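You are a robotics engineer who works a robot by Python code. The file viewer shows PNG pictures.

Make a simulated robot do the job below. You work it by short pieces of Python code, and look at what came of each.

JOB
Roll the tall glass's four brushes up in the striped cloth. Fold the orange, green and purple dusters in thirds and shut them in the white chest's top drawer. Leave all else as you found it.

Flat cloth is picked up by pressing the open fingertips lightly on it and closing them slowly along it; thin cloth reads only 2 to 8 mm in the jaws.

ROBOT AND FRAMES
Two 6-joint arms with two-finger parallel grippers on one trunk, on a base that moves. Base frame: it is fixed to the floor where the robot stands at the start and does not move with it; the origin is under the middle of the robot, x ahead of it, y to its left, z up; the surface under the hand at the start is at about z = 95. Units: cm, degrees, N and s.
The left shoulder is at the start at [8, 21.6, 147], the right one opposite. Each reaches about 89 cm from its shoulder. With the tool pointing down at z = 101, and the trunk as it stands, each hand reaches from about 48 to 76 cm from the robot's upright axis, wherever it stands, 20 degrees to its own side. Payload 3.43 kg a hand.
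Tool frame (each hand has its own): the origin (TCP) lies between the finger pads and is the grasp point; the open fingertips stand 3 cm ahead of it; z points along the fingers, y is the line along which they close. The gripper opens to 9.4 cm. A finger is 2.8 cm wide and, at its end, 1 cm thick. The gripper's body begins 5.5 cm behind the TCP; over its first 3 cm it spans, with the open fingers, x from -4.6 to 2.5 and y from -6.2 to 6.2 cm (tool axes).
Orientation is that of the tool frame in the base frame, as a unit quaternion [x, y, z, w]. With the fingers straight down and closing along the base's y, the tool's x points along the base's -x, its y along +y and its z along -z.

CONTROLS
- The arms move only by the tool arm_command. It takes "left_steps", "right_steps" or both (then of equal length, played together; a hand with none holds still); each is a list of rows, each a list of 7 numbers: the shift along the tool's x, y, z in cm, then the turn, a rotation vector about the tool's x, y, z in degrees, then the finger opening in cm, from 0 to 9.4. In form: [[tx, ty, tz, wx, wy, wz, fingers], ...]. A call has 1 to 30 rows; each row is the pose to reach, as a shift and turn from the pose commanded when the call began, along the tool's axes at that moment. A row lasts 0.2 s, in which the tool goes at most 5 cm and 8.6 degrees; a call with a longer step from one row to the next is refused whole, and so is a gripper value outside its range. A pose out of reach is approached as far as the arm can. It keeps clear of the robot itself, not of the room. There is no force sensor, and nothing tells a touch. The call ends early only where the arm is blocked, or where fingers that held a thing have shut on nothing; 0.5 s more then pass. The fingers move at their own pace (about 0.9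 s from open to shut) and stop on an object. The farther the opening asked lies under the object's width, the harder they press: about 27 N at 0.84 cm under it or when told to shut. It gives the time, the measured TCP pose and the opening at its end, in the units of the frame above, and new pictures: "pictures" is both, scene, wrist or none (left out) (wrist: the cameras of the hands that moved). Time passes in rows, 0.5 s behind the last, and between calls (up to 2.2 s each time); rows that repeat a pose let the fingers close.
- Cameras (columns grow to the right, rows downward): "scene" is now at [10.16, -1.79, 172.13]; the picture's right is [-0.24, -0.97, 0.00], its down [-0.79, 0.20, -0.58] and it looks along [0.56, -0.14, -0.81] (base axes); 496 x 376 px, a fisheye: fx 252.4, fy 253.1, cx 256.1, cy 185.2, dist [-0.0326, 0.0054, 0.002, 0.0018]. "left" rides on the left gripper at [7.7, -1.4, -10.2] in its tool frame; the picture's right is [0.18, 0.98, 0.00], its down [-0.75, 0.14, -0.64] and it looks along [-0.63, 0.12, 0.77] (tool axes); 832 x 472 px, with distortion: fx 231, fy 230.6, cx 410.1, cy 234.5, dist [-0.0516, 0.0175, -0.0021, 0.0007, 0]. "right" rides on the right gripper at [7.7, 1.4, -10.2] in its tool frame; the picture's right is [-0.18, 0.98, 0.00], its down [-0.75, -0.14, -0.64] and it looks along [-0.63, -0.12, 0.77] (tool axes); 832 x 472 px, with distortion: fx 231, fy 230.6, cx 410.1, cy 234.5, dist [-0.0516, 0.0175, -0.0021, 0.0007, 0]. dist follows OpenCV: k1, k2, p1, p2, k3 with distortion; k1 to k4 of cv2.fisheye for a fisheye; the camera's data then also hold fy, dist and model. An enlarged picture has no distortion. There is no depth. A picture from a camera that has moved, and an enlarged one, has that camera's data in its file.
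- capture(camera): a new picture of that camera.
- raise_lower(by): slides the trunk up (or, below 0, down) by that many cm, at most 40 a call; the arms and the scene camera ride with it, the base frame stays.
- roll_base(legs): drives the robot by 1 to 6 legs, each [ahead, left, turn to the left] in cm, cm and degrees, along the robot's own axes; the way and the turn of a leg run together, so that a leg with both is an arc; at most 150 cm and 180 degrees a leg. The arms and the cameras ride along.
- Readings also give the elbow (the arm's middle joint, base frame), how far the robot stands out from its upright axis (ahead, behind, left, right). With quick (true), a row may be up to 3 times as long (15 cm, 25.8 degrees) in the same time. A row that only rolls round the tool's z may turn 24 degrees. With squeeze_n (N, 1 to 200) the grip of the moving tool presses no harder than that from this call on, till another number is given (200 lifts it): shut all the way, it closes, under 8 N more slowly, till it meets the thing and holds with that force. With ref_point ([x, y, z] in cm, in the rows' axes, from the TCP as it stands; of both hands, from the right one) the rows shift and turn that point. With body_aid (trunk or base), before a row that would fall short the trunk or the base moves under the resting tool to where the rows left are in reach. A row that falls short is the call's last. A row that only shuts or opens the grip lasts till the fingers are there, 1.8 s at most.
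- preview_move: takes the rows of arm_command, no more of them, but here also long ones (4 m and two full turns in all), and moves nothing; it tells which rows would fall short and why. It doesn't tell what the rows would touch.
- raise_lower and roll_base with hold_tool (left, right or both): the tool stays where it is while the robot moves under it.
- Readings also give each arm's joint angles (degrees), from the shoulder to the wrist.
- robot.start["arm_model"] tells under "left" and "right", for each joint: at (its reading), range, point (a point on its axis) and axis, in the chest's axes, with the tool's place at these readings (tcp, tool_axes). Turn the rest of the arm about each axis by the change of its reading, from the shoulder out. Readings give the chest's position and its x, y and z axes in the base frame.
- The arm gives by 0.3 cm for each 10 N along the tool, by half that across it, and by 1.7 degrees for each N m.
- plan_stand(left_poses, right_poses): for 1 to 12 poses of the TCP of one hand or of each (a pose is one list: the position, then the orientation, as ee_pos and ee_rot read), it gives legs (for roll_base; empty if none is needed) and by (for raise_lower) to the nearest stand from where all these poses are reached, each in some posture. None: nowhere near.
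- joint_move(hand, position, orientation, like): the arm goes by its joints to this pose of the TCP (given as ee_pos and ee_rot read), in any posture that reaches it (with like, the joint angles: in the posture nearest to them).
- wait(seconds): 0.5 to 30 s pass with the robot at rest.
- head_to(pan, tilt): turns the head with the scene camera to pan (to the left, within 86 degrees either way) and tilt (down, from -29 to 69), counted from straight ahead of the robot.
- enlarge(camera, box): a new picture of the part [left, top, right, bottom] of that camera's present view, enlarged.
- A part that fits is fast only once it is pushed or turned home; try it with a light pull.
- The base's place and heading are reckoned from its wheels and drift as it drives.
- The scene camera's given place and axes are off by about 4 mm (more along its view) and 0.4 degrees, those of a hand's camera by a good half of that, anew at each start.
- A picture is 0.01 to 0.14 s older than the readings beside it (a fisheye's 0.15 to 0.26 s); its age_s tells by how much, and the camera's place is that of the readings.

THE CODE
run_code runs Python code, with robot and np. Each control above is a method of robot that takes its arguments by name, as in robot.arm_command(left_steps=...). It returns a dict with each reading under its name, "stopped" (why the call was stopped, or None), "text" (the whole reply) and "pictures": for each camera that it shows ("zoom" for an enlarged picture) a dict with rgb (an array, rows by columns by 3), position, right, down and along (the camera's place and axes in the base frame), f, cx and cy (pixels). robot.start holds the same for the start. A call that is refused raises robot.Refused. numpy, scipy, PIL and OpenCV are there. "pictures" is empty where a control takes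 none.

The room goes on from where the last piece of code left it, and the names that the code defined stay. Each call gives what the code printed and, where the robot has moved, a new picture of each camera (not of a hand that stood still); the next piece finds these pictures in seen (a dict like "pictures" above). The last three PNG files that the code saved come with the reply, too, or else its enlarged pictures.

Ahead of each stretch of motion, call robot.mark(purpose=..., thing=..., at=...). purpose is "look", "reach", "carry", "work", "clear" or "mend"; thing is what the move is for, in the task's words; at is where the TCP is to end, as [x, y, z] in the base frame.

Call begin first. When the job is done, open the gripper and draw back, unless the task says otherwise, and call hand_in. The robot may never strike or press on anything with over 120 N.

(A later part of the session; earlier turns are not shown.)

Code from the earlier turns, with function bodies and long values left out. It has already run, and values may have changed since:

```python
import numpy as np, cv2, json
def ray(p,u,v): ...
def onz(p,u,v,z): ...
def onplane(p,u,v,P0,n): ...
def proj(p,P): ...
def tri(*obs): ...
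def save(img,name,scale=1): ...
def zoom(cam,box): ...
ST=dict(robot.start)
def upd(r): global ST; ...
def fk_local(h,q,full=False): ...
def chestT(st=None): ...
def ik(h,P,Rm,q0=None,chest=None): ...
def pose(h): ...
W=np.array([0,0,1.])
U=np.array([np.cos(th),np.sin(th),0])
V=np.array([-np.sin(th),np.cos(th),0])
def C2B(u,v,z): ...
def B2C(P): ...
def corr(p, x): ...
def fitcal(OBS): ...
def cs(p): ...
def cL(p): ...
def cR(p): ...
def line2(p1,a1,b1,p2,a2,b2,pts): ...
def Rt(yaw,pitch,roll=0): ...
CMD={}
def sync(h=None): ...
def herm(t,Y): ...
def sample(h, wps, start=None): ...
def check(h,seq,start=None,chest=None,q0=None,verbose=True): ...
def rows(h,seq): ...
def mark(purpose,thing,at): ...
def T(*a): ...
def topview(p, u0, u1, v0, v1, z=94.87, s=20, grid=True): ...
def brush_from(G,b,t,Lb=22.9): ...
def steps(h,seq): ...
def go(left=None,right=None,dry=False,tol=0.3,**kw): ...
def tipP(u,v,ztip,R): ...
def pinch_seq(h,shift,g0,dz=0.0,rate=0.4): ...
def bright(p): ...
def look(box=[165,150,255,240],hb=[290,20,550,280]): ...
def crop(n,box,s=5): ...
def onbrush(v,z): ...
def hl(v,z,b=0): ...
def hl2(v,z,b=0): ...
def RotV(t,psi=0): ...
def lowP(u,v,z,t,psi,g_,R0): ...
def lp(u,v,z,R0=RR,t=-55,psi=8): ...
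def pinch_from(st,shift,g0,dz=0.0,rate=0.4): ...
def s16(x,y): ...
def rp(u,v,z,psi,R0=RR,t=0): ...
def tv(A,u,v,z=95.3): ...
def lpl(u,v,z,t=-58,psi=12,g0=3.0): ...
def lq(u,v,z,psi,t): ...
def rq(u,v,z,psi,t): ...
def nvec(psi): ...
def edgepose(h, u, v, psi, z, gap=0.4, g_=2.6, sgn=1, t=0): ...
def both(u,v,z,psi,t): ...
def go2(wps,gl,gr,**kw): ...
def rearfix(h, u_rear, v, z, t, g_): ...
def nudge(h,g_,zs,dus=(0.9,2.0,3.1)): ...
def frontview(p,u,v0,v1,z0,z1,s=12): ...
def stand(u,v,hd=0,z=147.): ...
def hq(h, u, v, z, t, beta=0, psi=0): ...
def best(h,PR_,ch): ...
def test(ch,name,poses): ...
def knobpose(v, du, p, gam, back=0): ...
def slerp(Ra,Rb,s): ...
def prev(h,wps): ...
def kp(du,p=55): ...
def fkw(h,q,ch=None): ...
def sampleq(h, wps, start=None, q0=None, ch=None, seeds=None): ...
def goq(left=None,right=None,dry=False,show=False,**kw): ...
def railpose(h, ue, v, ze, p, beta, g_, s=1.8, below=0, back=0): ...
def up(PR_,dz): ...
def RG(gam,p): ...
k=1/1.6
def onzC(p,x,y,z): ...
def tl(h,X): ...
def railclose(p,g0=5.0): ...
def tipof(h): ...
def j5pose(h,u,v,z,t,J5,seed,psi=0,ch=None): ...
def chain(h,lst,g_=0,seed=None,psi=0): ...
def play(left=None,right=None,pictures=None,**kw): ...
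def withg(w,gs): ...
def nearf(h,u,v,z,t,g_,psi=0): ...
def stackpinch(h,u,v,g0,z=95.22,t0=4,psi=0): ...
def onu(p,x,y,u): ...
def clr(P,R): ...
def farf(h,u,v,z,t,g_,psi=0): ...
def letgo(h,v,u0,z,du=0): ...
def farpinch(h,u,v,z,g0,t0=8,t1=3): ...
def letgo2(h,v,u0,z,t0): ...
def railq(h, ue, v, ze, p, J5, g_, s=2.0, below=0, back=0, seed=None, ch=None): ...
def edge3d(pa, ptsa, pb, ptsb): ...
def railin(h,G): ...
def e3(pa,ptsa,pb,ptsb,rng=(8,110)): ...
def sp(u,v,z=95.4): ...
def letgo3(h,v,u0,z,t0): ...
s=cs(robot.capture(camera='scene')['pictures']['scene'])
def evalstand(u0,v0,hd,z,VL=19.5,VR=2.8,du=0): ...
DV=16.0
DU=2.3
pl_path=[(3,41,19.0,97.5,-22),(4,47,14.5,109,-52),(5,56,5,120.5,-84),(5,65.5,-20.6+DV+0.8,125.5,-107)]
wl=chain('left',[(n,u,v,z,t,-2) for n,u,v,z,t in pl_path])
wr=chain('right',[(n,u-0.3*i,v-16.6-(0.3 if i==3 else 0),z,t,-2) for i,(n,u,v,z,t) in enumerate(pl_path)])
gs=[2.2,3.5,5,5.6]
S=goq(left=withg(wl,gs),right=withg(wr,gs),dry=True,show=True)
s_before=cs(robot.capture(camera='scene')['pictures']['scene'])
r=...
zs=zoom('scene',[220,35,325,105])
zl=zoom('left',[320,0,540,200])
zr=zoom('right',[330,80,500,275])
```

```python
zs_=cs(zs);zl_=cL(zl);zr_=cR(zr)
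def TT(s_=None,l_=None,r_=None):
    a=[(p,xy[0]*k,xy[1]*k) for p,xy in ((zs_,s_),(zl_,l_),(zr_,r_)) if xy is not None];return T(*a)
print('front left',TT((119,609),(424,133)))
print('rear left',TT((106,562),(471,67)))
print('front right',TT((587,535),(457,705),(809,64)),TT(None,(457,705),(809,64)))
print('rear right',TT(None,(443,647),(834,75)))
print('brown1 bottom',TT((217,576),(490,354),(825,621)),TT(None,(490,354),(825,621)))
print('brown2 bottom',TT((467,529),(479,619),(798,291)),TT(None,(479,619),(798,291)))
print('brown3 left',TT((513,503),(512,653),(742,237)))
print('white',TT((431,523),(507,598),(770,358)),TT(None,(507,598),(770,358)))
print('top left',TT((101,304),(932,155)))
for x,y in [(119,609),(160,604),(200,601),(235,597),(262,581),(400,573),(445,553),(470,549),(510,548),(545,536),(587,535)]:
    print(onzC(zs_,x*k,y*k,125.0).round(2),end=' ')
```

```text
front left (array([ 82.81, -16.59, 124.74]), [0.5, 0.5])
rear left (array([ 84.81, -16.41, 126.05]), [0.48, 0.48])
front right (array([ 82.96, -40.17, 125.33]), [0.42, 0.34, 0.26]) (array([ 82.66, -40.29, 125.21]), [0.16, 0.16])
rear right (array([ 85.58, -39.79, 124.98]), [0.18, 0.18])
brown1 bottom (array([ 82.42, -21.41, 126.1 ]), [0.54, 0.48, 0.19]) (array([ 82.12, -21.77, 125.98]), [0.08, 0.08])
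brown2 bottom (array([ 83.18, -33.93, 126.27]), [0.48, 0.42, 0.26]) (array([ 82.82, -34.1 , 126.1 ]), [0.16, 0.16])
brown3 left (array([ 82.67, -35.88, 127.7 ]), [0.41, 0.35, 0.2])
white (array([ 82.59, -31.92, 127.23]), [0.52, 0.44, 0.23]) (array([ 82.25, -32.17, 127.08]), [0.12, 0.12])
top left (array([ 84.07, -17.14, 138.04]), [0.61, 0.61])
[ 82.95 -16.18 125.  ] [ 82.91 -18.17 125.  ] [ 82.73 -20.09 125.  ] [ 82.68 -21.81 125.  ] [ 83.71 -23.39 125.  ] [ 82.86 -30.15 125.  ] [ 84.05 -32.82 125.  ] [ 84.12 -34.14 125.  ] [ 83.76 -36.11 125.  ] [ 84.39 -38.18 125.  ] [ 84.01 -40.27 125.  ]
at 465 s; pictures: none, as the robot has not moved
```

```python
PP=28;G0=5.6
E={'left':(82.2,-20.4,124.8,-2),'right':(82.9,-36.9,125.15,-1)}
Wq={}
for h,(ue,v,ze,J5) in E.items():
    out=[];q=np.array(ST[h+'_joint angles'])
    for n,du,below,back,p_ in [(5,0,1.3,5.5,PP-1),(4,0,1.2,0.2,PP),(2,0,0.0,0,PP),(1,-0.7,-0.4,0,PP),(2,-2.7,-0.95,0,PP),(3,-5.0,-1.7,0,PP)]:
        P,R,q,be=railq(h,ue+du,v,ze,p_,J5,G0,s=2.0,below=below,back=back,seed=q);out.append((n,P,R,G0,q.copy()))
    print(h,be);Wq[h]=out
S=goq(**Wq,dry=True,show=True)
```

```text
left -26.94173490009736
right -7.7016776182364834
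left rows 17 qmin [ -31.   17.    0.   46.   -2.   -6. -102.] qmax [-28.  44.   0.  95.  -2.  25. -98.]
   tip [ 69. -18. 125.] cam [ 61.  -0. 123.] wr [ 50.  -7. 119.] el [ 23.   9. 111.] [-31.  17.  95.  -2.  -6. -98.]
   tip [ 71. -18. 125.] cam [ 63.  -1. 122.] wr [ 52.  -7. 118.] el [ 25.   9. 112.] [-30.  19.  88.  -2.   0. -98.]
   tip [ 74. -18. 125.] cam [ 66.  -1. 121.] wr [ 55.  -8. 117.] el [ 27.   8. 113.] [-29.  24.  80.  -2.   8. -99.]
   tip [ 76. -19. 125.] cam [ 68.  -1. 121.] wr [ 57.  -8. 115.] el [ 29.   7. 114.] [ -28.   28.   70.   -2.   15. -100.]
   tip [ 78. -19. 125.] cam [ 70.  -2. 120.] wr [ 59.  -9. 115.] el [ 31.   6. 116.] [ -28.   32.   63.   -2.   19. -100.]
   tip [ 80. -19. 125.] cam [ 71.  -2. 121.] wr [ 61.  -9. 115.] el [ 33.   5. 117.] [ -28.   35.   58.   -2.   21. -101.]
   tip [ 81. -20. 125.] cam [ 73.  -3. 121.] wr [ 62. -10. 116.] el [ 34.   5. 119.] [ -28.   39.   52.   -2.   23. -101.]
   tip [ 82. -21. 126.] cam [ 74.  -4. 122.] wr [ 63. -11. 116.] el [ 35.   4. 120.] [ -28.   42.   48.   -2.   25. -101.]
   tip [ 82. -21. 127.] cam [ 74.  -4. 122.] wr [ 64. -11. 117.] el [ 36.   4. 121.] [ -28.   43.   46.   -2.   25. -101.]
   tip [ 83. -21. 128.] cam [ 74.  -4. 123.] wr [ 64. -11. 118.] el [ 36.   4. 121.] [ -28.   44.   47.   -2.   25. -101.]
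   tip [ 83. -21. 128.] cam [ 74.  -4. 124.] wr [ 64. -11. 118.] el [ 36.   4. 121.] [ -28.   44.   48.   -2.   23. -101.]
   tip [ 82. -21. 129.] cam [ 74.  -4. 124.] wr [ 63. -11. 119.] el [ 35.   4. 120.] [ -28.   42.   52.   -2.   21. -101.]
   tip [ 81. -21. 129.] cam [ 73.  -4. 125.] wr [ 62. -11. 119.] el [ 34.   4. 119.] [ -29.   40.   57.   -2.   19. -101.]
   tip [ 80. -21. 129.] cam [ 72.  -4. 125.] wr [ 61. -11. 119.] el [ 33.   4. 118.] [ -29.   38.   61.   -2.   16. -101.]
   tip [ 79. -21. 129.] cam [ 71.  -4. 125.] wr [ 60. -11. 120.] el [ 33.   5. 117.] [ -29.   36.   64.   -2.   14. -101.]
   tip [ 78. -21. 130.] cam [ 70.  -4. 126.] wr [ 60. -11. 120.] el [ 32.   5. 117.] [ -30.   35.   67.   -2.   13. -102.]
   tip [ 78. -21. 130.] cam [ 70.  -4. 126.] wr [ 59. -11. 120.] el [ 32.   5. 117.] [ -30.   34.   69.   -2.   12. -102.]
right rows 17 qmin [  9.   1.   0.  74.  -1.  -7. -87.] qmax [  9.  28.   0. 113.   0.  17. -85.]
   tip [ 68. -35. 126.] cam [ 51. -45. 120.] wr [ 46. -32. 118.] el [ 16. -27. 108.] [  9.   1. 113.   0.  -7. -87.]
   tip [ 70. -36. 125.] cam [ 54. -45. 119.] wr [ 49. -32. 117.] el [ 18. -28. 109.] [  9.   5. 107.  -0.  -1. -87.]
   tip [ 73. -36. 125.] cam [ 57. -45. 118.] wr [ 52. -33. 116.] el [ 21. -28. 110.] [  9.  10.  98.  -1.   6. -86.]
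   tip [ 76. -36. 125.] cam [ 61. -46. 117.] wr [ 55. -33. 115.] el [ 24. -29. 111.] [  9.  15.  89.  -1.  12. -85.]
   tip [ 79. -37. 125.] cam [ 63. -46. 117.] wr [ 58. -34. 114.] el [ 26. -29. 111.] [  9.  18.  83.  -1.  15. -85.]
   tip [ 80. -37. 125.] cam [ 65. -46. 117.] wr [ 59. -34. 114.] el [ 28. -29. 112.] [  9.  21.  80.  -1.  16. -85.]
   tip [ 82. -37. 126.] cam [ 66. -46. 118.] wr [ 61. -34. 115.] el [ 29. -29. 113.] [  9.  24.  77.  -1.  17. -85.]
   tip [ 83. -37. 127.] cam [ 67. -47. 119.] wr [ 62. -34. 116.] el [ 30. -30. 114.] [  9.  26.  74.  -1.  17. -85.]
   tip [ 83. -37. 127.] cam [ 68. -47. 119.] wr [ 63. -34. 116.] el [ 31. -30. 114.] [  9.  27.  74.  -1.  17. -85.]
   tip [ 83. -37. 128.] cam [ 68. -47. 120.] wr [ 63. -34. 117.] el [ 31. -30. 114.] [  9.  27.  74.  -1.  16. -85.]
   tip [ 83. -37. 129.] cam [ 68. -47. 120.] wr [ 63. -34. 118.] el [ 31. -30. 114.] [  9.  28.  75.  -1.  15. -85.]
   tip [ 83. -37. 129.] cam [ 67. -47. 121.] wr [ 62. -34. 118.] el [ 31. -30. 114.] [  9.  26.  78.  -1.  14. -85.]
   tip [ 82. -37. 129.] cam [ 66. -47. 121.] wr [ 61. -34. 118.] el [ 30. -30. 113.] [  9.  25.  81.  -1.  12. -85.]
   tip [ 81. -37. 130.] cam [ 65. -47. 121.] wr [ 60. -34. 119.] el [ 29. -29. 113.] [  9.  23.  84.  -1.  11. -85.]
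   tip [ 80. -37. 130.] cam [ 64. -46. 122.] wr [ 59. -34. 119.] el [ 28. -29. 112.] [  9.  22.  87.  -1.   9. -85.]
   tip [ 79. -37. 130.] cam [ 63. -46. 122.] wr [ 58. -34. 119.] el [ 27. -29. 112.] [  9.  20.  89.  -1.   8. -85.]
   tip [ 78. -37. 130.] cam [ 63. -46. 122.] wr [ 58. -34. 119.] el [ 27. -29. 112.] [  9.  20.  90.  -1.   8. -85.]
at 465 s; pictures: none, as the robot has not moved
```

```python
s=cs(robot.capture(camera='scene')['pictures']['scene']);pl=cL(robot.capture(camera='left')['pictures']['left'])
zz=zoom('scene',[300,105,400,185]);save(bright(zz),'a.png',1.6)
print(T((s_before,350,117),(pl,266,218)),T((s_before,403,120),(s,376,126)),T((s_before,400,150),(s,373,163)))
Wq={}
for h,(ue,v,ze,J5) in E.items():
    out=[];q=np.array(ST[h+'_joint angles'])
    for n,du,below,back,p_ in [(5,0,0.1,5.0,PP-2),(2,0,1.2,2.2,PP),(2,0,1.1,0.2,PP),(2,0,0.0,0,PP),(1,-0.7,-0.4,0,PP),(2,-2.7,-0.95,0,PP),(3,-5.0,-1.7,0,PP)]:
        P,R,q,be=railq(h,ue+du,v,ze,p_,J5,G0,s=2.0,below=below,back=back,seed=q);out.append((n,P,R,G0,q.copy()))
    Wq[h]=out
S=goq(**Wq,dry=True)
for h in S:
    print([ (lambda n_:B2C(p+3*r_[:,2]-G0/2*n_)[[0,2]].round(1).tolist())(r_[:,1]*np.sign(r_[2,1])) for p,r_,_ in S[h]])
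```

```text
(array([ 85.91, -54.32, 102.54]), [0.02, 0.02]) (array([ 60.93, -58.02, 122.17]), [0.44, 0.44]) (array([ 53.76, -55.62, 113.5 ]), [0.18, 0.18])
left rows 17 qmin [ -31.   17.    0.   47.   -2.   -7. -102.] qmax [-28.  44.   0.  95.  -2.  25. -98.]
right rows 17 qmin [  9.   1.   0.  74.  -1.  -8. -87.] qmax [  9.  28.   0. 114.   0.  17. -85.]
[[69.9, 122.9], [72.2, 123.1], [75.1, 123.3], [77.9, 123.5], [80.0, 123.6], [81.2, 123.6], [82.2, 123.6], [83.2, 124.0], [83.8, 124.6], [83.9, 125.2], [84.0, 125.7], [83.3, 126.1], [82.3, 126.4], [81.3, 126.7], [80.3, 127.0], [79.4, 127.3], [79.0, 127.4]]
[[68.9, 123.1], [71.5, 123.2], [74.8, 123.4], [77.9, 123.6], [80.2, 123.7], [81.6, 123.8], [82.7, 123.9], [83.8, 124.3], [84.5, 124.9], [84.6, 125.5], [84.7, 126.1], [84.0, 126.5], [83.0, 126.8], [82.0, 127.0], [81.0, 127.4], [80.1, 127.7], [79.7, 127.8]]
at 465 s; pictures: a.png
```

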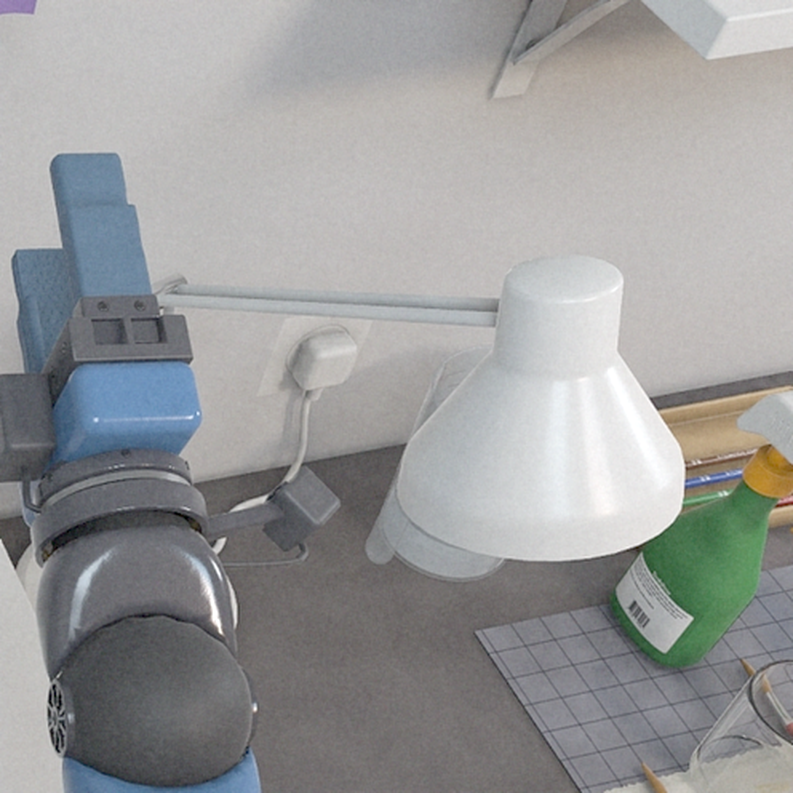

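```python
im=bright(s_before)[105:185,335:435];save(im,'a.png',8)
im=bright(s)[105:185,305:405];save(im,'b.png',8)
pr=cR(robot.capture(camera='right')['pictures']['right']);save(bright(pr),'c.png')
P,R,_=CMD['right'];zz_=cs(zz)
print([ (proj(zz_,(P+R@np.array(o))[None])[0]*1.6).round() for o in ([7.7,1.4,-10.2],[11.5,0,-13],[10,0,-12])])
```

```text
[array([274., 492.]), array([388., 533.]), array([349., 513.])]
at 465 s; pictures: a.png, b.png, c.png
```

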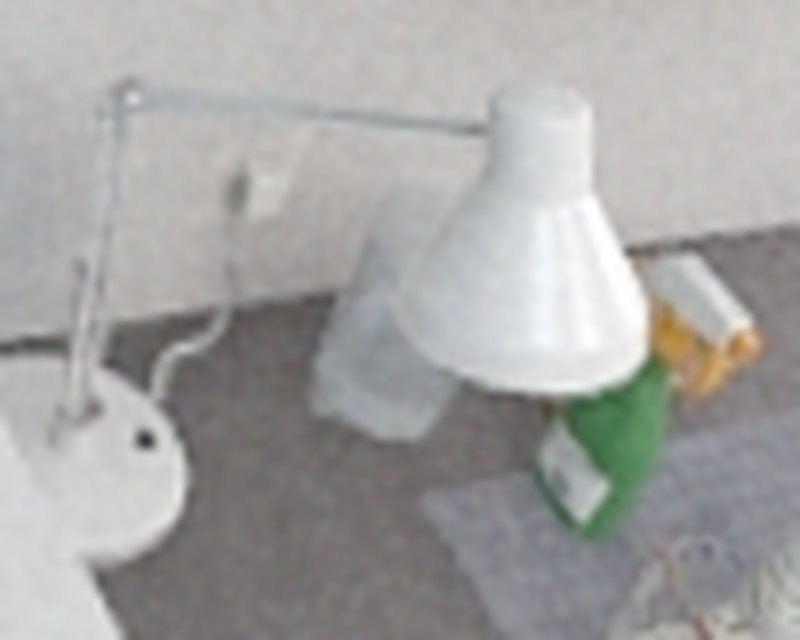

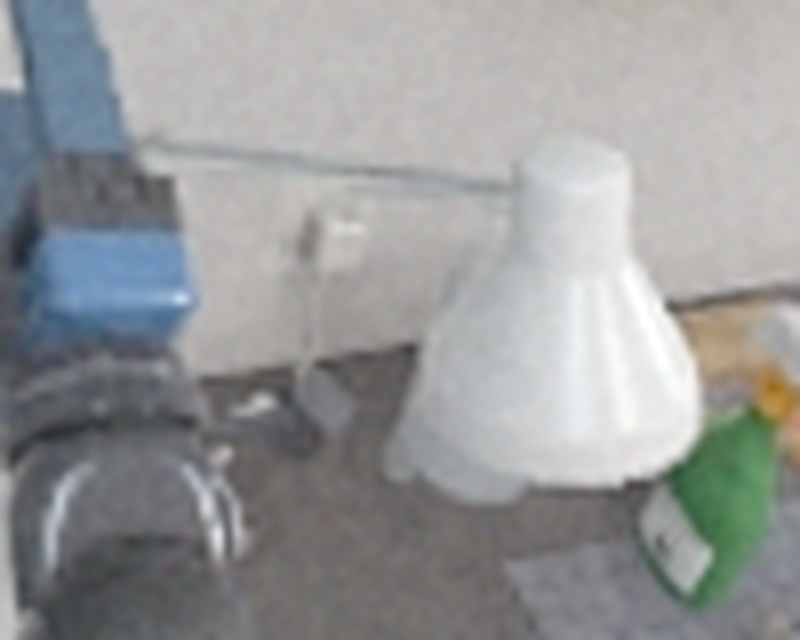

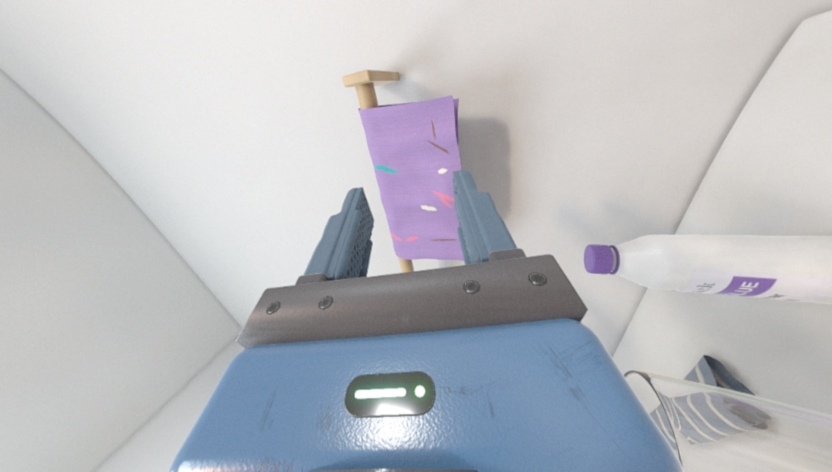

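```python
def a_(x,y): return (s_before,335+x/8-.5,105+y/8-.5)
def b_(x,y): return (s,305+x/8-.5,105+y/8-.5)
print('cap',T(a_(541,100),b_(577,160)))
print('shade centre',T(a_(522,310),b_(558,395)))
print('shade left',T(a_(398,300),b_(412,385)))
print('arm at cap',T(a_(488,128),b_(516,187)))
```

```text
cap (array([ 63.52, -60.52, 120.77]), [0.09, 0.09])
shade centre (array([ 58.36, -59.78, 111.92]), [0.0, 0.0])
shade left (array([ 60.47, -53.19, 111.52]), [0.02, 0.02])
arm at cap (array([ 64.18, -58.39, 118.73]), [0.19, 0.19])
at 465 s; pictures: none, as the robot has not moved
```

```python
mark('reach','purple duster',S['right'][-1][0])
r=play(**S)
zs=zoom('scene',[220,35,325,125]);save(bright(zs),'a.png',1.6)
b=zoom('left',[300,70,500,290]);c_=zoom('right',[330,70,530,290]);save(bright(b),'b.png');save(bright(c_),'c.png')
```

```text
left tip [ 77.68 -21.81 129.89] err [-0.01 -0.41 -0.03] rot err [-0.12  0.02  0.33] grip 5.7 q [ -30.   34.   69.    0.   12. -104.]
right tip [ 78.36 -37.61 130.15] err [-0.03 -0.45 -0.11] rot err [0.13 0.16 0.23] grip 5.62 q [ 10.  20.  91.  -4.   7. -81.]
at 470 s; pictures: scene, right, left, a.png, b.png, c.png
```

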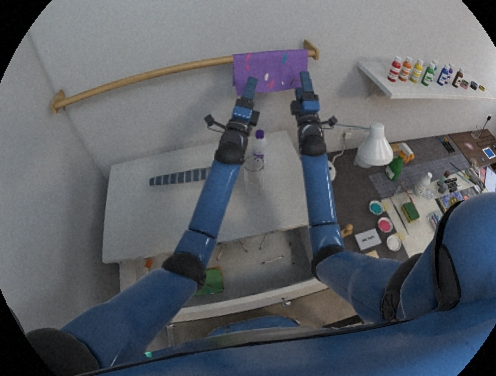

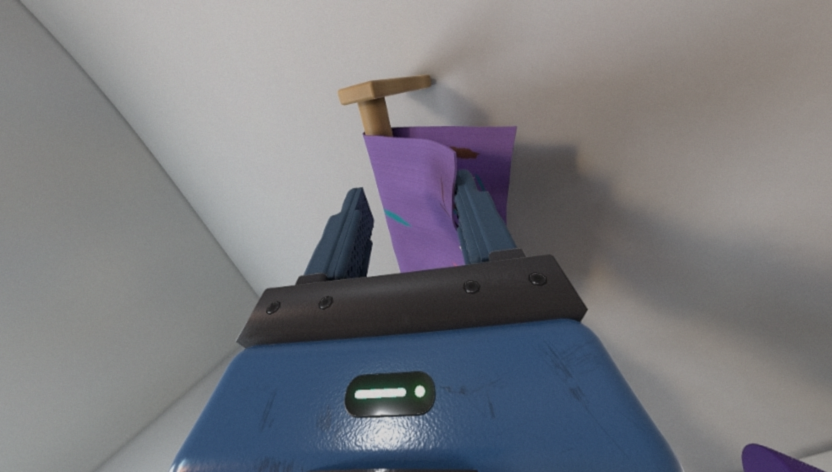

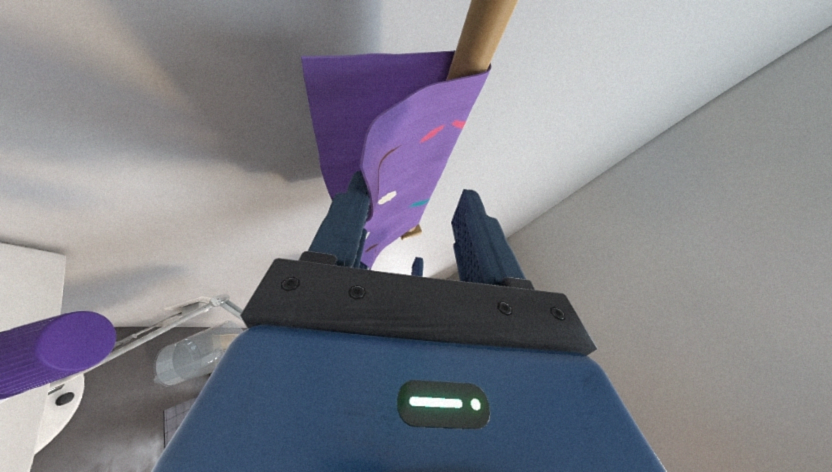

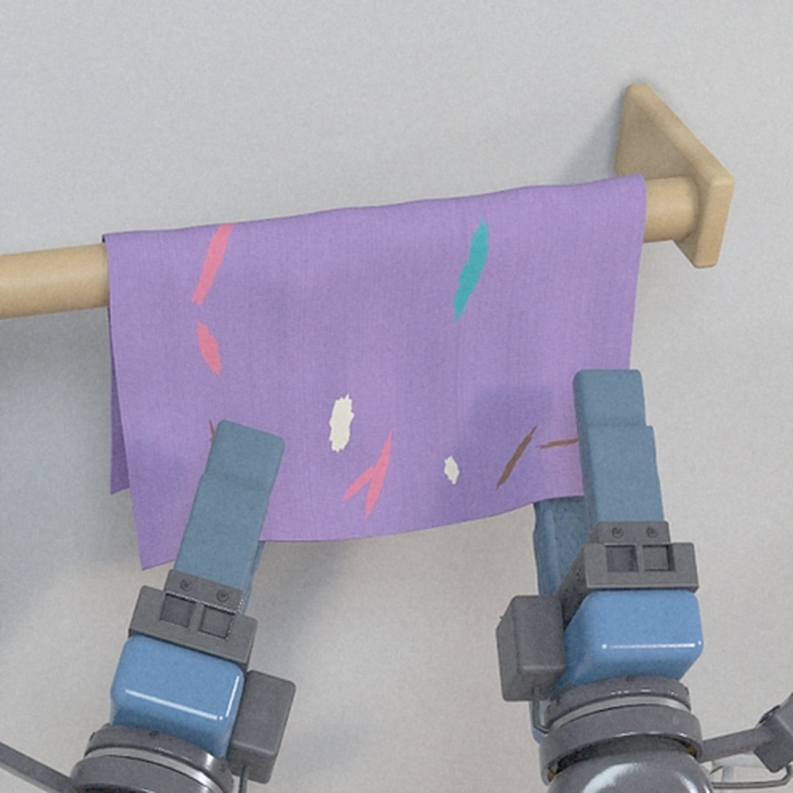

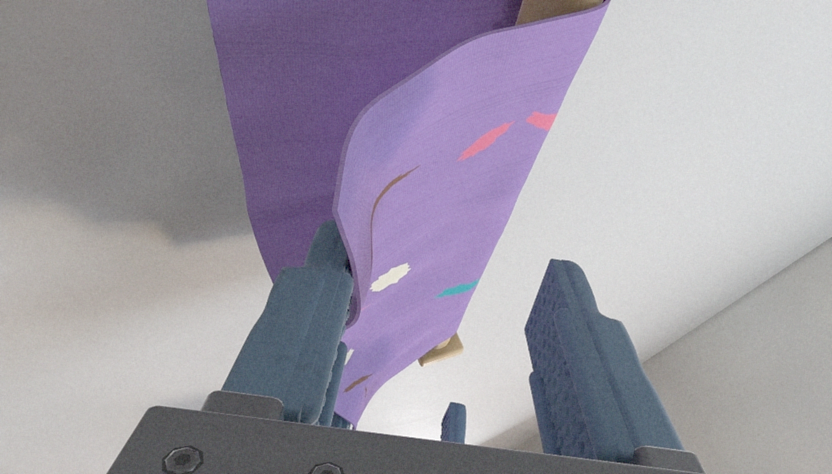

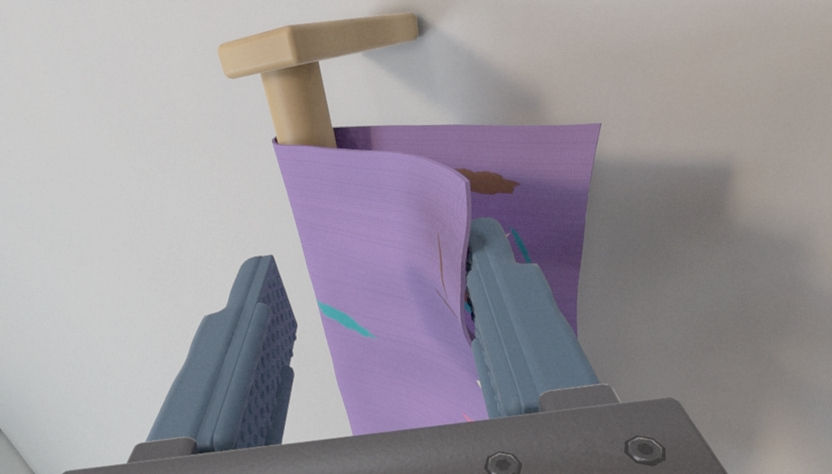

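```python
print(ST['robot x, y, heading'],ST['chest position'],ST['chest axes'])
n_=-np.sin(np.radians(PP))*U+np.cos(np.radians(PP))*W
seq={}
gs=[4.9,4.1,3.3,2.5,1.7,0.8,0,0,0]
for h in ('left','right'):
    P,R,_=CMD[h];out=[]
    for i,g_ in enumerate(gs):
        gl_=max(gs[i-1] if i else G0-0.1,0.3)
        out.append((P-n_*(G0-gl_)/2+0.3*W*min(1,(i+1)/4),R,g_))
    seq[h]=out
mark('reach','purple duster',seq['right'][-1][0])
r=play(**seq)
zs=zoom('scene',[220,35,325,125]);save(bright(zs),'a.png',1.6)
b=zoom('left',[300,70,500,290]);c_=zoom('right',[330,70,530,290]);save(bright(b),'b.png');save(bright(c_),'c.png')
```

```text
[2.8, -5.59, -3.5] [3.0, -5.8, 144.53] [[0.9981, -0.0619, -0.0002], [0.0619, 0.9981, 0.0], [0.0002, 0.0, 1.0]]
left tip [ 78.92 -21.84 127.82] err [-0.01 -0.43 -0.05] rot err [-0.04  0.07  0.31] grip 0.18 q [ -29.   36.   62.   -2.   17. -101.]
right tip [ 79.65 -37.6  128.13] err [ 0.03 -0.42 -0.09] rot err [ 0.13  0.15 -0.25] grip 0.18 q [  9.  21.  85.   2.  12. -88.]
at 472 s; pictures: scene, right, left, a.png, b.png, c.png
```

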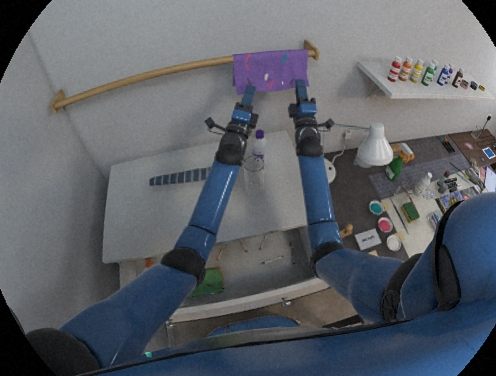

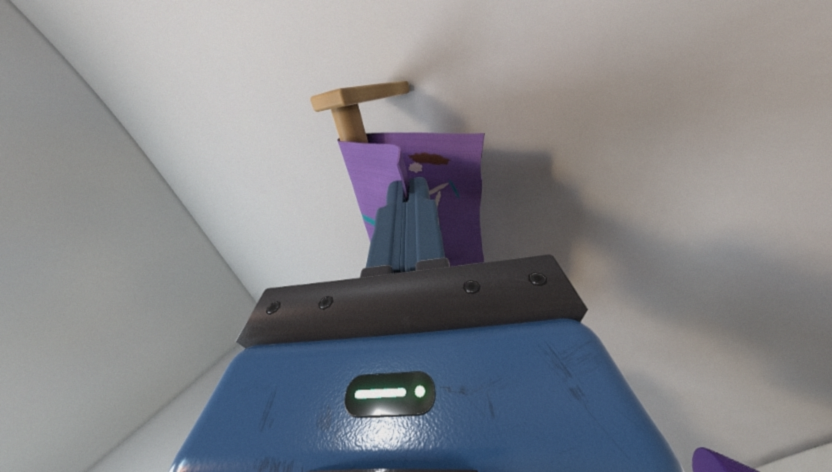

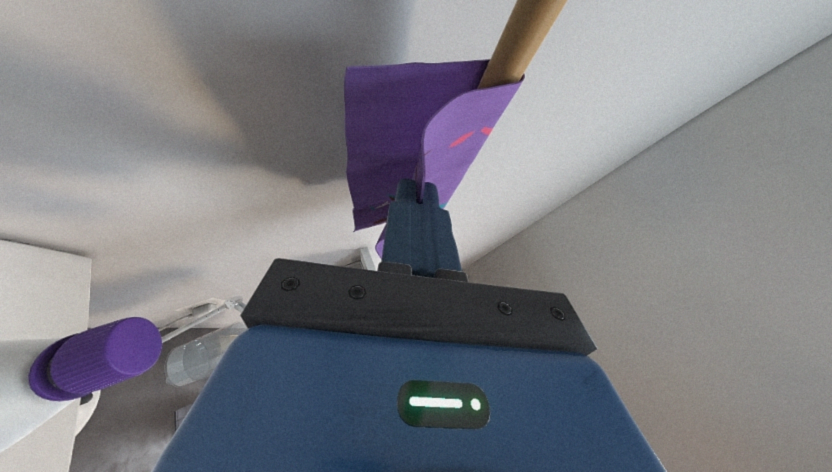

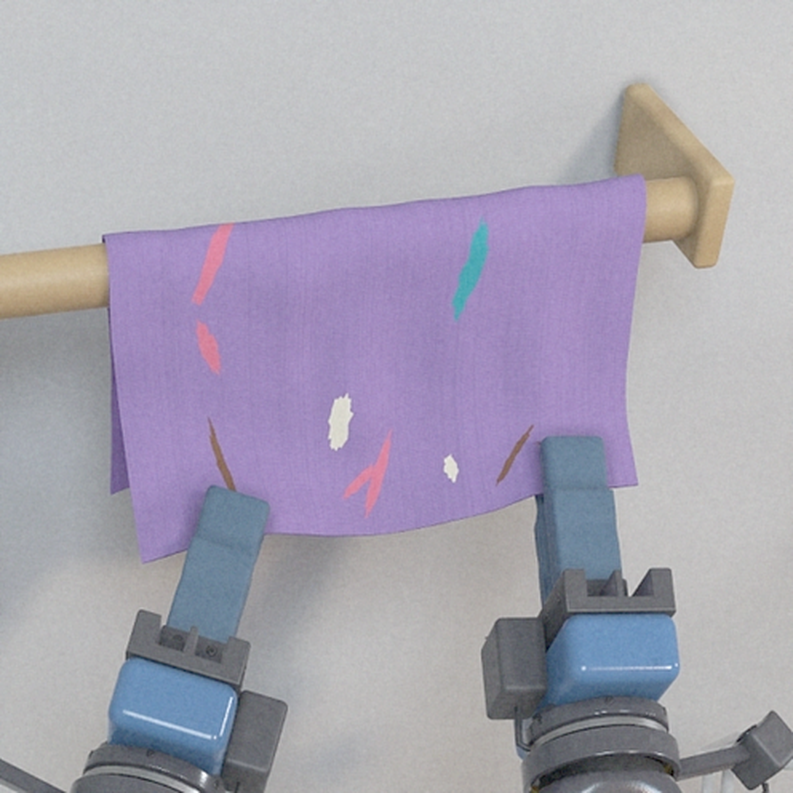

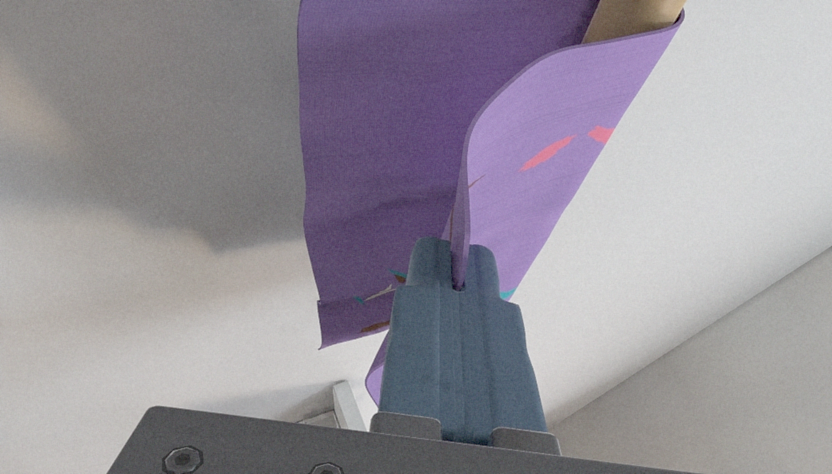

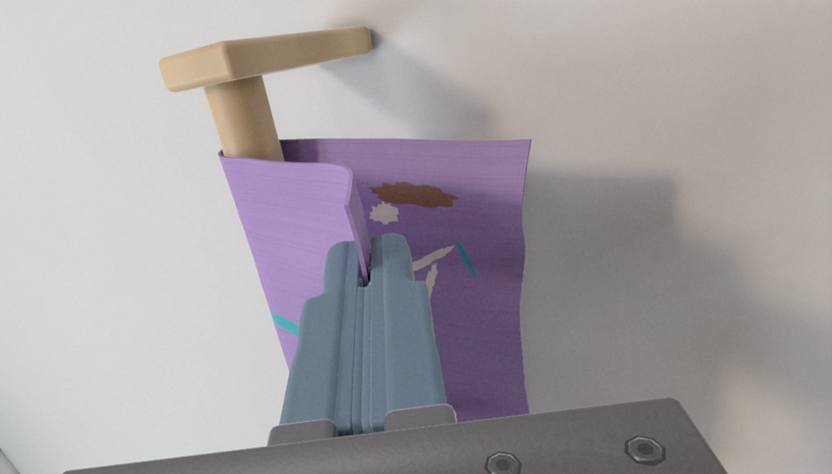

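```python
sync();CMD['left']=(*CMD['left'][:2],0.0);CMD['right']=(*CMD['right'][:2],0.0)
tL,tR=tipof('left'),tipof('right');SEP=tL[1]-tR[1];print(tL,tR,SEP)
VLf=18.7;BV=14.6;BU=-1.8
pth=[(3,76.5,tL[1],132.3,-117),(4,68.5,tL[1]+0.3,137.8,-114),(4,60,tL[1]+2.5,139.3,-108),(5,55,tL[1]+12,137.5,-101),(4,53,-1,130.5,-92),(4,50.2-BU,VLf-BV,122.6,-84)]
JL=[-2,-2,-2,-2,0,4];JR=[2,2,2,0,-12,-24]
wl=chain('left',[(n,u,v,z,t,j) for (n,u,v,z,t),j in zip(pth,JL)])
wr=chain('right',[(n,u+du,v-SEP-dv,z+0.2,t,j) for (n,u,v,z,t),j,du,dv in zip(pth,JR,[.7,.6,.5,.4,.3,.3],[0,.1,.2,.3,.4,.4])])
S=goq(left=wl,right=wr,dry=True,show=True)
```

```text
[ 78.92 -21.84 127.82] [ 79.65 -37.6  128.13] 15.767393252856206
left (76.5, np.float64(-21.8), 132.3, -117) beta -27 [ -30.   33.   76.   -2.    5. -101.]
left (68.5, np.float64(-21.5), 137.8, -114) beta -31 [ -34.   25.  102.   -2.  -17. -101.]
left (60, np.float64(-19.3), 139.3, -108) beta -34 [-37.  18. 123.  -2. -36. -99.]
left (55, np.float64(-9.8), 137.5, -101) beta -29 [-32.   6. 141.  -2. -48. -94.]
left (53, -1, 130.5, -92) beta -22 [-23.  -9. 148.   0. -47. -91.]
left (52.0, 4.1, 122.6, -84) beta -17 [-15. -20. 146.   4. -42. -91.]
right (77.2, np.float64(-37.6), 132.5, -117) beta -8 [  9.  19.  97.   2.   1. -88.]
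right (69.1, np.float64(-37.4), 138.0, -114) beta -9 [ 11.  12. 121.   2. -19. -88.]
right (60.5, np.float64(-35.3), 139.5, -108) beta -8 [ 10.   3. 141.   2. -37. -89.]
right (55.4, np.float64(-25.9), 137.7, -101) beta 2 [ -1.  -4. 153.   0. -47. -90.]
right (53.3, np.float64(-17.2), 130.7, -92) beta 9 [-18. -12. 151. -12. -48. -82.]
right (52.3, np.float64(-12.1), 122.8, -84) beta 12 [-29. -17. 144. -24. -46. -70.]
  waypoint 4 left ik err 0.48 [-23.  -9.   0. 147.   0. -45. -91.]
  waypoint 3 right ik err 2.49 [ -1.  -5.   0. 147.   0. -36. -90.]
  waypoint 4 right ik err 1.88 [-18. -13.   0. 147. -16. -40. -79.]
BAD left [[19, 3], [20, 3], [21, 3]]
left rows 24 qmin [ -37.  -20.    0.   65.   -2.  -48. -102.] qmax [-15.  35.   0. 148.   4.  15. -91.]
   tip [ 79. -22. 129.] cam [ 70.  -4. 124.] wr [ 60. -11. 119.] el [ 32.   4. 117.] [ -30.   35.   65.   -2.   15. -102.]
   tip [ 78. -22. 131.] cam [ 70.  -4. 126.] wr [ 59. -11. 121.] el [ 32.   5. 117.] [ -30.   34.   70.   -2.   10. -101.]
   tip [ 77. -22. 132.] cam [ 69.  -4. 128.] wr [ 58. -11. 123.] el [ 31.   5. 116.] [ -30.   33.   76.   -2.    5. -101.]
   tip [ 75. -22. 134.] cam [ 67.  -4. 130.] wr [ 56. -11. 125.] el [ 30.   5. 115.] [ -31.   31.   82.   -2.   -0. -101.]
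   tip [ 73. -22. 135.] cam [ 65.  -4. 132.] wr [ 54. -10. 126.] el [ 29.   5. 115.] [ -32.   29.   89.   -2.   -6. -101.]
   tip [ 71. -22. 137.] cam [ 63.  -4. 133.] wr [ 52. -10. 128.] el [ 28.   5. 114.] [ -33.   27.   96.   -2.  -11. -101.]
   tip [ 68. -22. 138.] cam [ 61.  -3. 135.] wr [ 50. -10. 130.] el [ 27.   6. 113.] [ -34.   25.  102.   -2.  -17. -101.]
   tip [ 66. -21. 138.] cam [ 59.  -3. 135.] wr [ 48.  -9. 131.] el [ 26.   6. 113.] [ -35.   23.  107.   -2.  -22. -101.]
   tip [ 64. -21. 139.] cam [ 57.  -2. 136.] wr [ 45.  -8. 132.] el [ 25.   6. 112.] [ -36.   21.  113.   -2.  -27. -100.]
   tip [ 62. -20. 139.] cam [ 55.  -2. 137.] wr [ 43.  -7. 133.] el [ 24.   7. 112.] [ -36.   19.  119.   -2.  -32. -100.]
   tip [ 60. -19. 139.] cam [ 53.  -1. 137.] wr [ 41.  -6. 133.] el [ 23.   7. 111.] [-37.  18. 123.  -2. -36. -99.]
   tip [ 59. -18. 139.] cam [ 52.   0. 137.] wr [ 40.  -5. 134.] el [ 22.   8. 111.] [-37.  16. 127.  -2. -39. -98.]
   tip [ 58. -16. 139.] cam [ 51.   2. 137.] wr [ 39.  -3. 134.] el [ 21.   9. 110.] [-36.  14. 131.  -2. -42. -97.]
   tip [ 57. -14. 139.] cam [ 49.   4. 137.] wr [ 37.  -2. 134.] el [ 20.  10. 110.] [-35.  11. 135.  -2. -45. -96.]
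   tip [ 56. -12. 138.] cam [ 48.   6. 137.] wr [ 36.   0. 134.] el [ 19.  11. 109.] [-33.   9. 139.  -2. -47. -95.]
   tip [ 55. -10. 137.] cam [ 47.   8. 136.] wr [ 35.   2. 134.] el [ 18.  12. 109.] [-32.   6. 141.  -2. -48. -94.]
   tip [ 54.  -8. 136.] cam [ 46.  10. 135.] wr [ 34.   3. 133.] el [ 16.  13. 109.] [-30.   2. 144.  -2. -47. -93.]
   tip [ 54.  -5. 135.] cam [ 45.  12. 133.] wr [ 33.   5. 132.] el [ 14.  15. 108.] [-27.  -2. 146.  -1. -47. -92.]
   tip [ 53.  -3. 133.] cam [ 43.  14. 131.] wr [ 32.   7. 130.] el [ 11.  16. 108.] [-25.  -6. 147.  -1. -46. -91.]
   tip [ 53.  -1. 130.] cam [ 43.  16. 130.] wr [ 31.   8. 129.] el [  9.  17. 108.] [-23. -10. 148.   0. -45. -91.]
   tip [ 53.   1. 128.] cam [ 42.  17. 128.] wr [ 31.   9. 128.] el [  7.  18. 108.] [-20. -13. 148.   1. -44. -91.]
   tip [ 52.   2. 126.] cam [ 41.  18. 126.] wr [ 30.  10. 127.] el [  5.  18. 109.] [-18. -16. 147.   2. -43. -91.]
   tip [ 52.   4. 123.] cam [ 40.  19. 125.] wr [ 30.  11. 125.] el [  3.  18. 109.] [-16. -19. 146.   4. -42. -91.]
   tip [ 52.   4. 123.] cam [ 40.  20. 124.] wr [ 30.  11. 125.] el [  3.  18. 109.] [-15. -20. 146.   4. -42. -91.]
BAD right [[13, 3], [14, 3], [15, 3], [16, 3], [17, 3], [18, 3], [19, 3], [20, 3]]
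right rows 24 qmin [-29. -17.   0.  87. -24. -46. -90.] qmax [ 11.  21.   0. 151.   2.  10. -70.]
   tip [ 79. -38. 129.] cam [ 64. -47. 121.] wr [ 59. -34. 118.] el [ 28. -30. 112.] [  9.  21.  87.   2.  10. -88.]
   tip [ 78. -38. 131.] cam [ 63. -47. 123.] wr [ 58. -34. 120.] el [ 27. -30. 112.] [  9.  20.  92.   2.   6. -88.]
   tip [ 77. -38. 133.] cam [ 62. -47. 125.] wr [ 56. -34. 122.] el [ 27. -30. 111.] [  9.  19.  97.   2.   1. -88.]
   tip [ 76. -38. 134.] cam [ 60. -47. 126.] wr [ 55. -34. 124.] el [ 26. -29. 111.] [ 10.  18. 102.   2.  -4. -88.]
   tip [ 74. -38. 136.] cam [ 58. -47. 128.] wr [ 53. -34. 125.] el [ 25. -29. 111.] [ 10.  16. 108.   2.  -9. -88.]
   tip [ 71. -38. 137.] cam [ 55. -46. 130.] wr [ 50. -34. 127.] el [ 24. -29. 110.] [ 10.  14. 115.   2. -14. -88.]
   tip [ 69. -37. 138.] cam [ 53. -46. 131.] wr [ 48. -34. 129.] el [ 22. -29. 110.] [ 11.  12. 121.   2. -19. -88.]
   tip [ 67. -37. 139.] cam [ 51. -46. 132.] wr [ 45. -33. 130.] el [ 21. -29. 109.] [ 11.  10. 126.   2. -24. -88.]
   tip [ 64. -37. 139.] cam [ 48. -46. 133.] wr [ 43. -33. 131.] el [ 20. -29. 109.] [ 11.   8. 132.   2. -30. -88.]
   tip [ 62. -36. 139.] cam [ 46. -45. 134.] wr [ 40. -32. 132.] el [ 19. -28. 109.] [ 11.   6. 138.   2. -35. -88.]
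   tip [ 61. -35. 140.] cam [ 44. -44. 134.] wr [ 38. -32. 132.] el [ 17. -28. 109.] [ 10.   3. 141.   2. -37. -89.]
   tip [ 59. -34. 139.] cam [ 43. -43. 134.] wr [ 37. -31. 132.] el [ 16. -28. 108.] [  9.   1. 143.   2. -37. -89.]
   tip [ 58. -32. 139.] cam [ 42. -42. 134.] wr [ 36. -30. 132.] el [ 15. -27. 108.] [  7.  -1. 146.   2. -37. -89.]
   tip [ 57. -30. 139.] cam [ 41. -41. 134.] wr [ 35. -29. 132.] el [ 13. -27. 108.] [  5.  -3. 147.   1. -37. -90.]
   tip [ 56. -28. 138.] cam [ 41. -39. 134.] wr [ 34. -28. 131.] el [ 12. -27. 108.] [  2.  -5. 149.   1. -36. -90.]
   tip [ 55. -26. 138.] cam [ 40. -38. 133.] wr [ 33. -27. 131.] el [ 11. -27. 108.] [ -1.  -7. 150.   0. -36. -90.]
   tip [ 55. -24. 137.] cam [ 40. -36. 133.] wr [ 32. -25. 131.] el [  9. -27. 108.] [ -5.  -9. 150.  -2. -37. -89.]
   tip [ 54. -21. 135.] cam [ 40. -34. 132.] wr [ 31. -24. 130.] el [  8. -28. 108.] [-10. -11. 151.  -7. -38. -86.]
   tip [ 54. -19. 133.] cam [ 39. -32. 130.] wr [ 31. -22. 129.] el [  7. -28. 108.] [-14. -13. 150. -12. -39. -82.]
   tip [ 53. -17. 131.] cam [ 39. -31. 129.] wr [ 30. -21. 128.] el [  6. -29. 109.] [-18. -14. 149. -16. -40. -79.]
   tip [ 53. -15. 128.] cam [ 39. -30. 128.] wr [ 30. -20. 127.] el [  6. -29. 109.] [-22. -15. 148. -19. -42. -76.]
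   tip [ 53. -14. 126.] cam [ 39. -28. 126.] wr [ 30. -18. 126.] el [  6. -30. 109.] [-25. -16. 146. -21. -44. -73.]
   tip [ 52. -13. 124.] cam [ 39. -27. 125.] wr [ 29. -17. 126.] el [  6. -30. 109.] [-28. -17. 145. -23. -46. -71.]
   tip [ 52. -12. 123.] cam [ 39. -27. 124.] wr [ 29. -17. 125.] el [  6. -30. 109.] [-29. -17. 144. -24. -46. -70.]
at 472 s; pictures: none, as the robot has not moved
```

```python
pth=[(3,76.5,tL[1],132.3,-117),(4,68.5,tL[1]+0.3,137.8,-115),(5,59.5,tL[1]+3,139.2,-112),(5,58.3,tL[1]+14,138,-108),(4,57,1.3,133.3,-100),(5,50.2-BU,VLf-BV,122.6,-84)]
JL=[-2,-2,-2,-2,0,4];JR=[2,2,2,-2,-14,-24]
wl=chain('left',[(n,u,v,z,t,j) for (n,u,v,z,t),j in zip(pth,JL)])
wr=chain('right',[(n,u+du,v-SEP-dv,z+0.2,t,j) for (n,u,v,z,t),j,du,dv in zip(pth,JR,[.7,.6,.5,.4,.3,.3],[0,.1,.2,.3,.4,.4])])
S=goq(left=wl,right=wr,dry=True)
```

```text
left (76.5, np.float64(-21.8), 132.3, -117) beta -27 [ -30.   33.   76.   -2.    5. -101.]
left (68.5, np.float64(-21.5), 137.8, -115) beta -30 [ -34.   25.  101.   -2.  -15. -102.]
left (59.5, np.float64(-18.8), 139.2, -112) beta -33 [ -37.   16.  123.   -2.  -30. -101.]
left (58.3, np.float64(-7.8), 138, -108) beta -25 [-28.   6. 135.  -2. -35. -97.]
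left (57, 1.3, 133.3, -100) beta -18 [-18.  -4. 143.   0. -39. -93.]
left (52.0, 4.1, 122.6, -84) beta -17 [-15. -20. 146.   4. -42. -91.]
right (77.2, np.float64(-37.6), 132.5, -117) beta -8 [  9.  19.  97.   2.   1. -88.]
right (69.1, np.float64(-37.4), 138.0, -115) beta -9 [ 11.  12. 120.   2. -17. -88.]
right (60.0, np.float64(-34.8), 139.39999999999998, -112) beta -8 [ 10.   1. 140.   2. -29. -88.]
right (58.699999999999996, np.float64(-23.9), 138.2, -108) beta 3 [ -4.  -2. 144.  -2. -34. -90.]
right (57.3, np.float64(-14.9), 133.5, -100) beta 10 [-19.  -5. 143. -14. -39. -82.]
right (52.3, np.float64(-12.1), 122.8, -84) beta 12 [-29. -17. 144. -24. -46. -70.]
left rows 26 qmin [ -37.  -20.    0.   65.   -2.  -42. -102.] qmax [-15.  35.   0. 146.   4.  15. -91.]
right rows 26 qmin [-29. -17.   0.  87. -24. -46. -90.] qmax [ 11.  21.   0. 144.   2.  10. -70.]
at 472 s; pictures: none, as the robot has not moved
```

```python
mark('carry','purple duster',S['right'][-1][0])
r=play(**S)
if not r['stopped'] and 'out of reach' not in r['text'] and r['left_grip_width']>0.1 and r['right_grip_width']>0.1:
    mark('carry','purple duster',CMD['right'][0]+BU*U+BV*V)
    r=upd(robot.roll_base(legs=[[BU,BV,-0.4]]));print(r['stopped'],r['robot x, y, heading'],r['chest position'],r['left_grip_width'],r['right_grip_width'])
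```

```text
left tip [ 52.12   4.2  122.63] err [0.13 0.12 0.03] rot err [ 0.16 -0.08 -0.43] grip 0.18 q [-14. -19. 146.   6. -42. -93.]
right tip [ 52.24 -12.19 122.82] err [-0.06 -0.12  0.  ] rot err [ 0.28 -0.36  0.1 ] grip 0.18 q [-29. -17. 144. -24. -46. -70.]
None [2.31, 9.23, -3.8] [2.19, 8.7, 144.53] 0.18 0.18
at 481 s; pictures: scene, right, left
```

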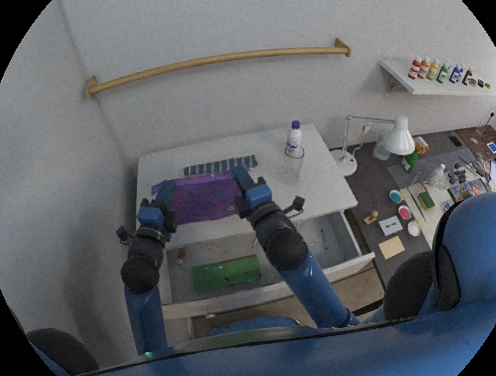

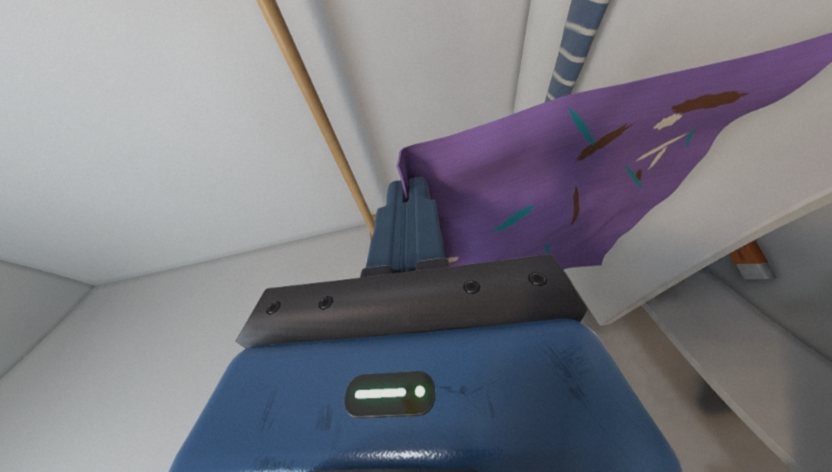

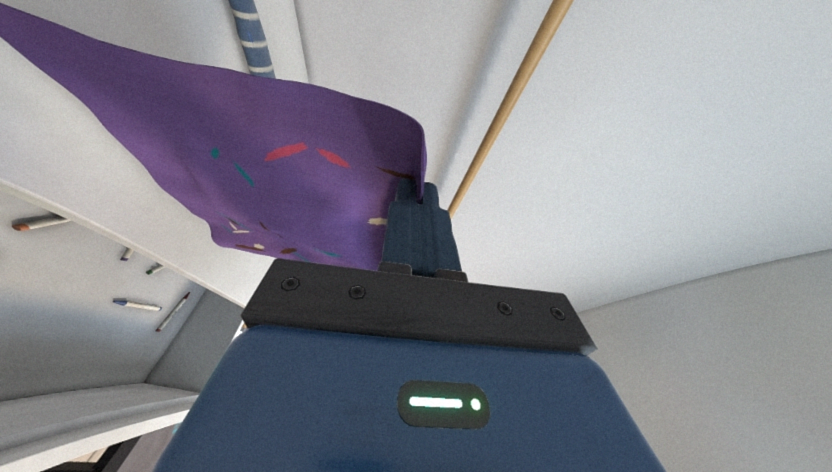

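```python
c0=robot.capture(camera='scene');print([k_ for k_ in c0.keys()]);print(c0['text'][:600])
s=cs(c0['pictures']['scene']);print(s['position'],s_before['position'])
zs=zoom('scene',[140,130,330,300])
save(topview(cs(zs),44,95,-30,42,z=95.0,s=12),'a.png')
save(topview(s_before,44,95,-30,42,z=95.0,s=12),'b.png')
zs=zoom('scene',[170,225,290,305]);save(topview(cs(zs),28,56,-10,32,z=78.6,s=20),'c.png')
```

```text
['stopped', 'text', 'taken', 'pictures']
taken
[ 12.31   6.58 169.74] [ 11.83   7.23 169.74]
at 483 s; pictures: a.png, b.png, c.png
```

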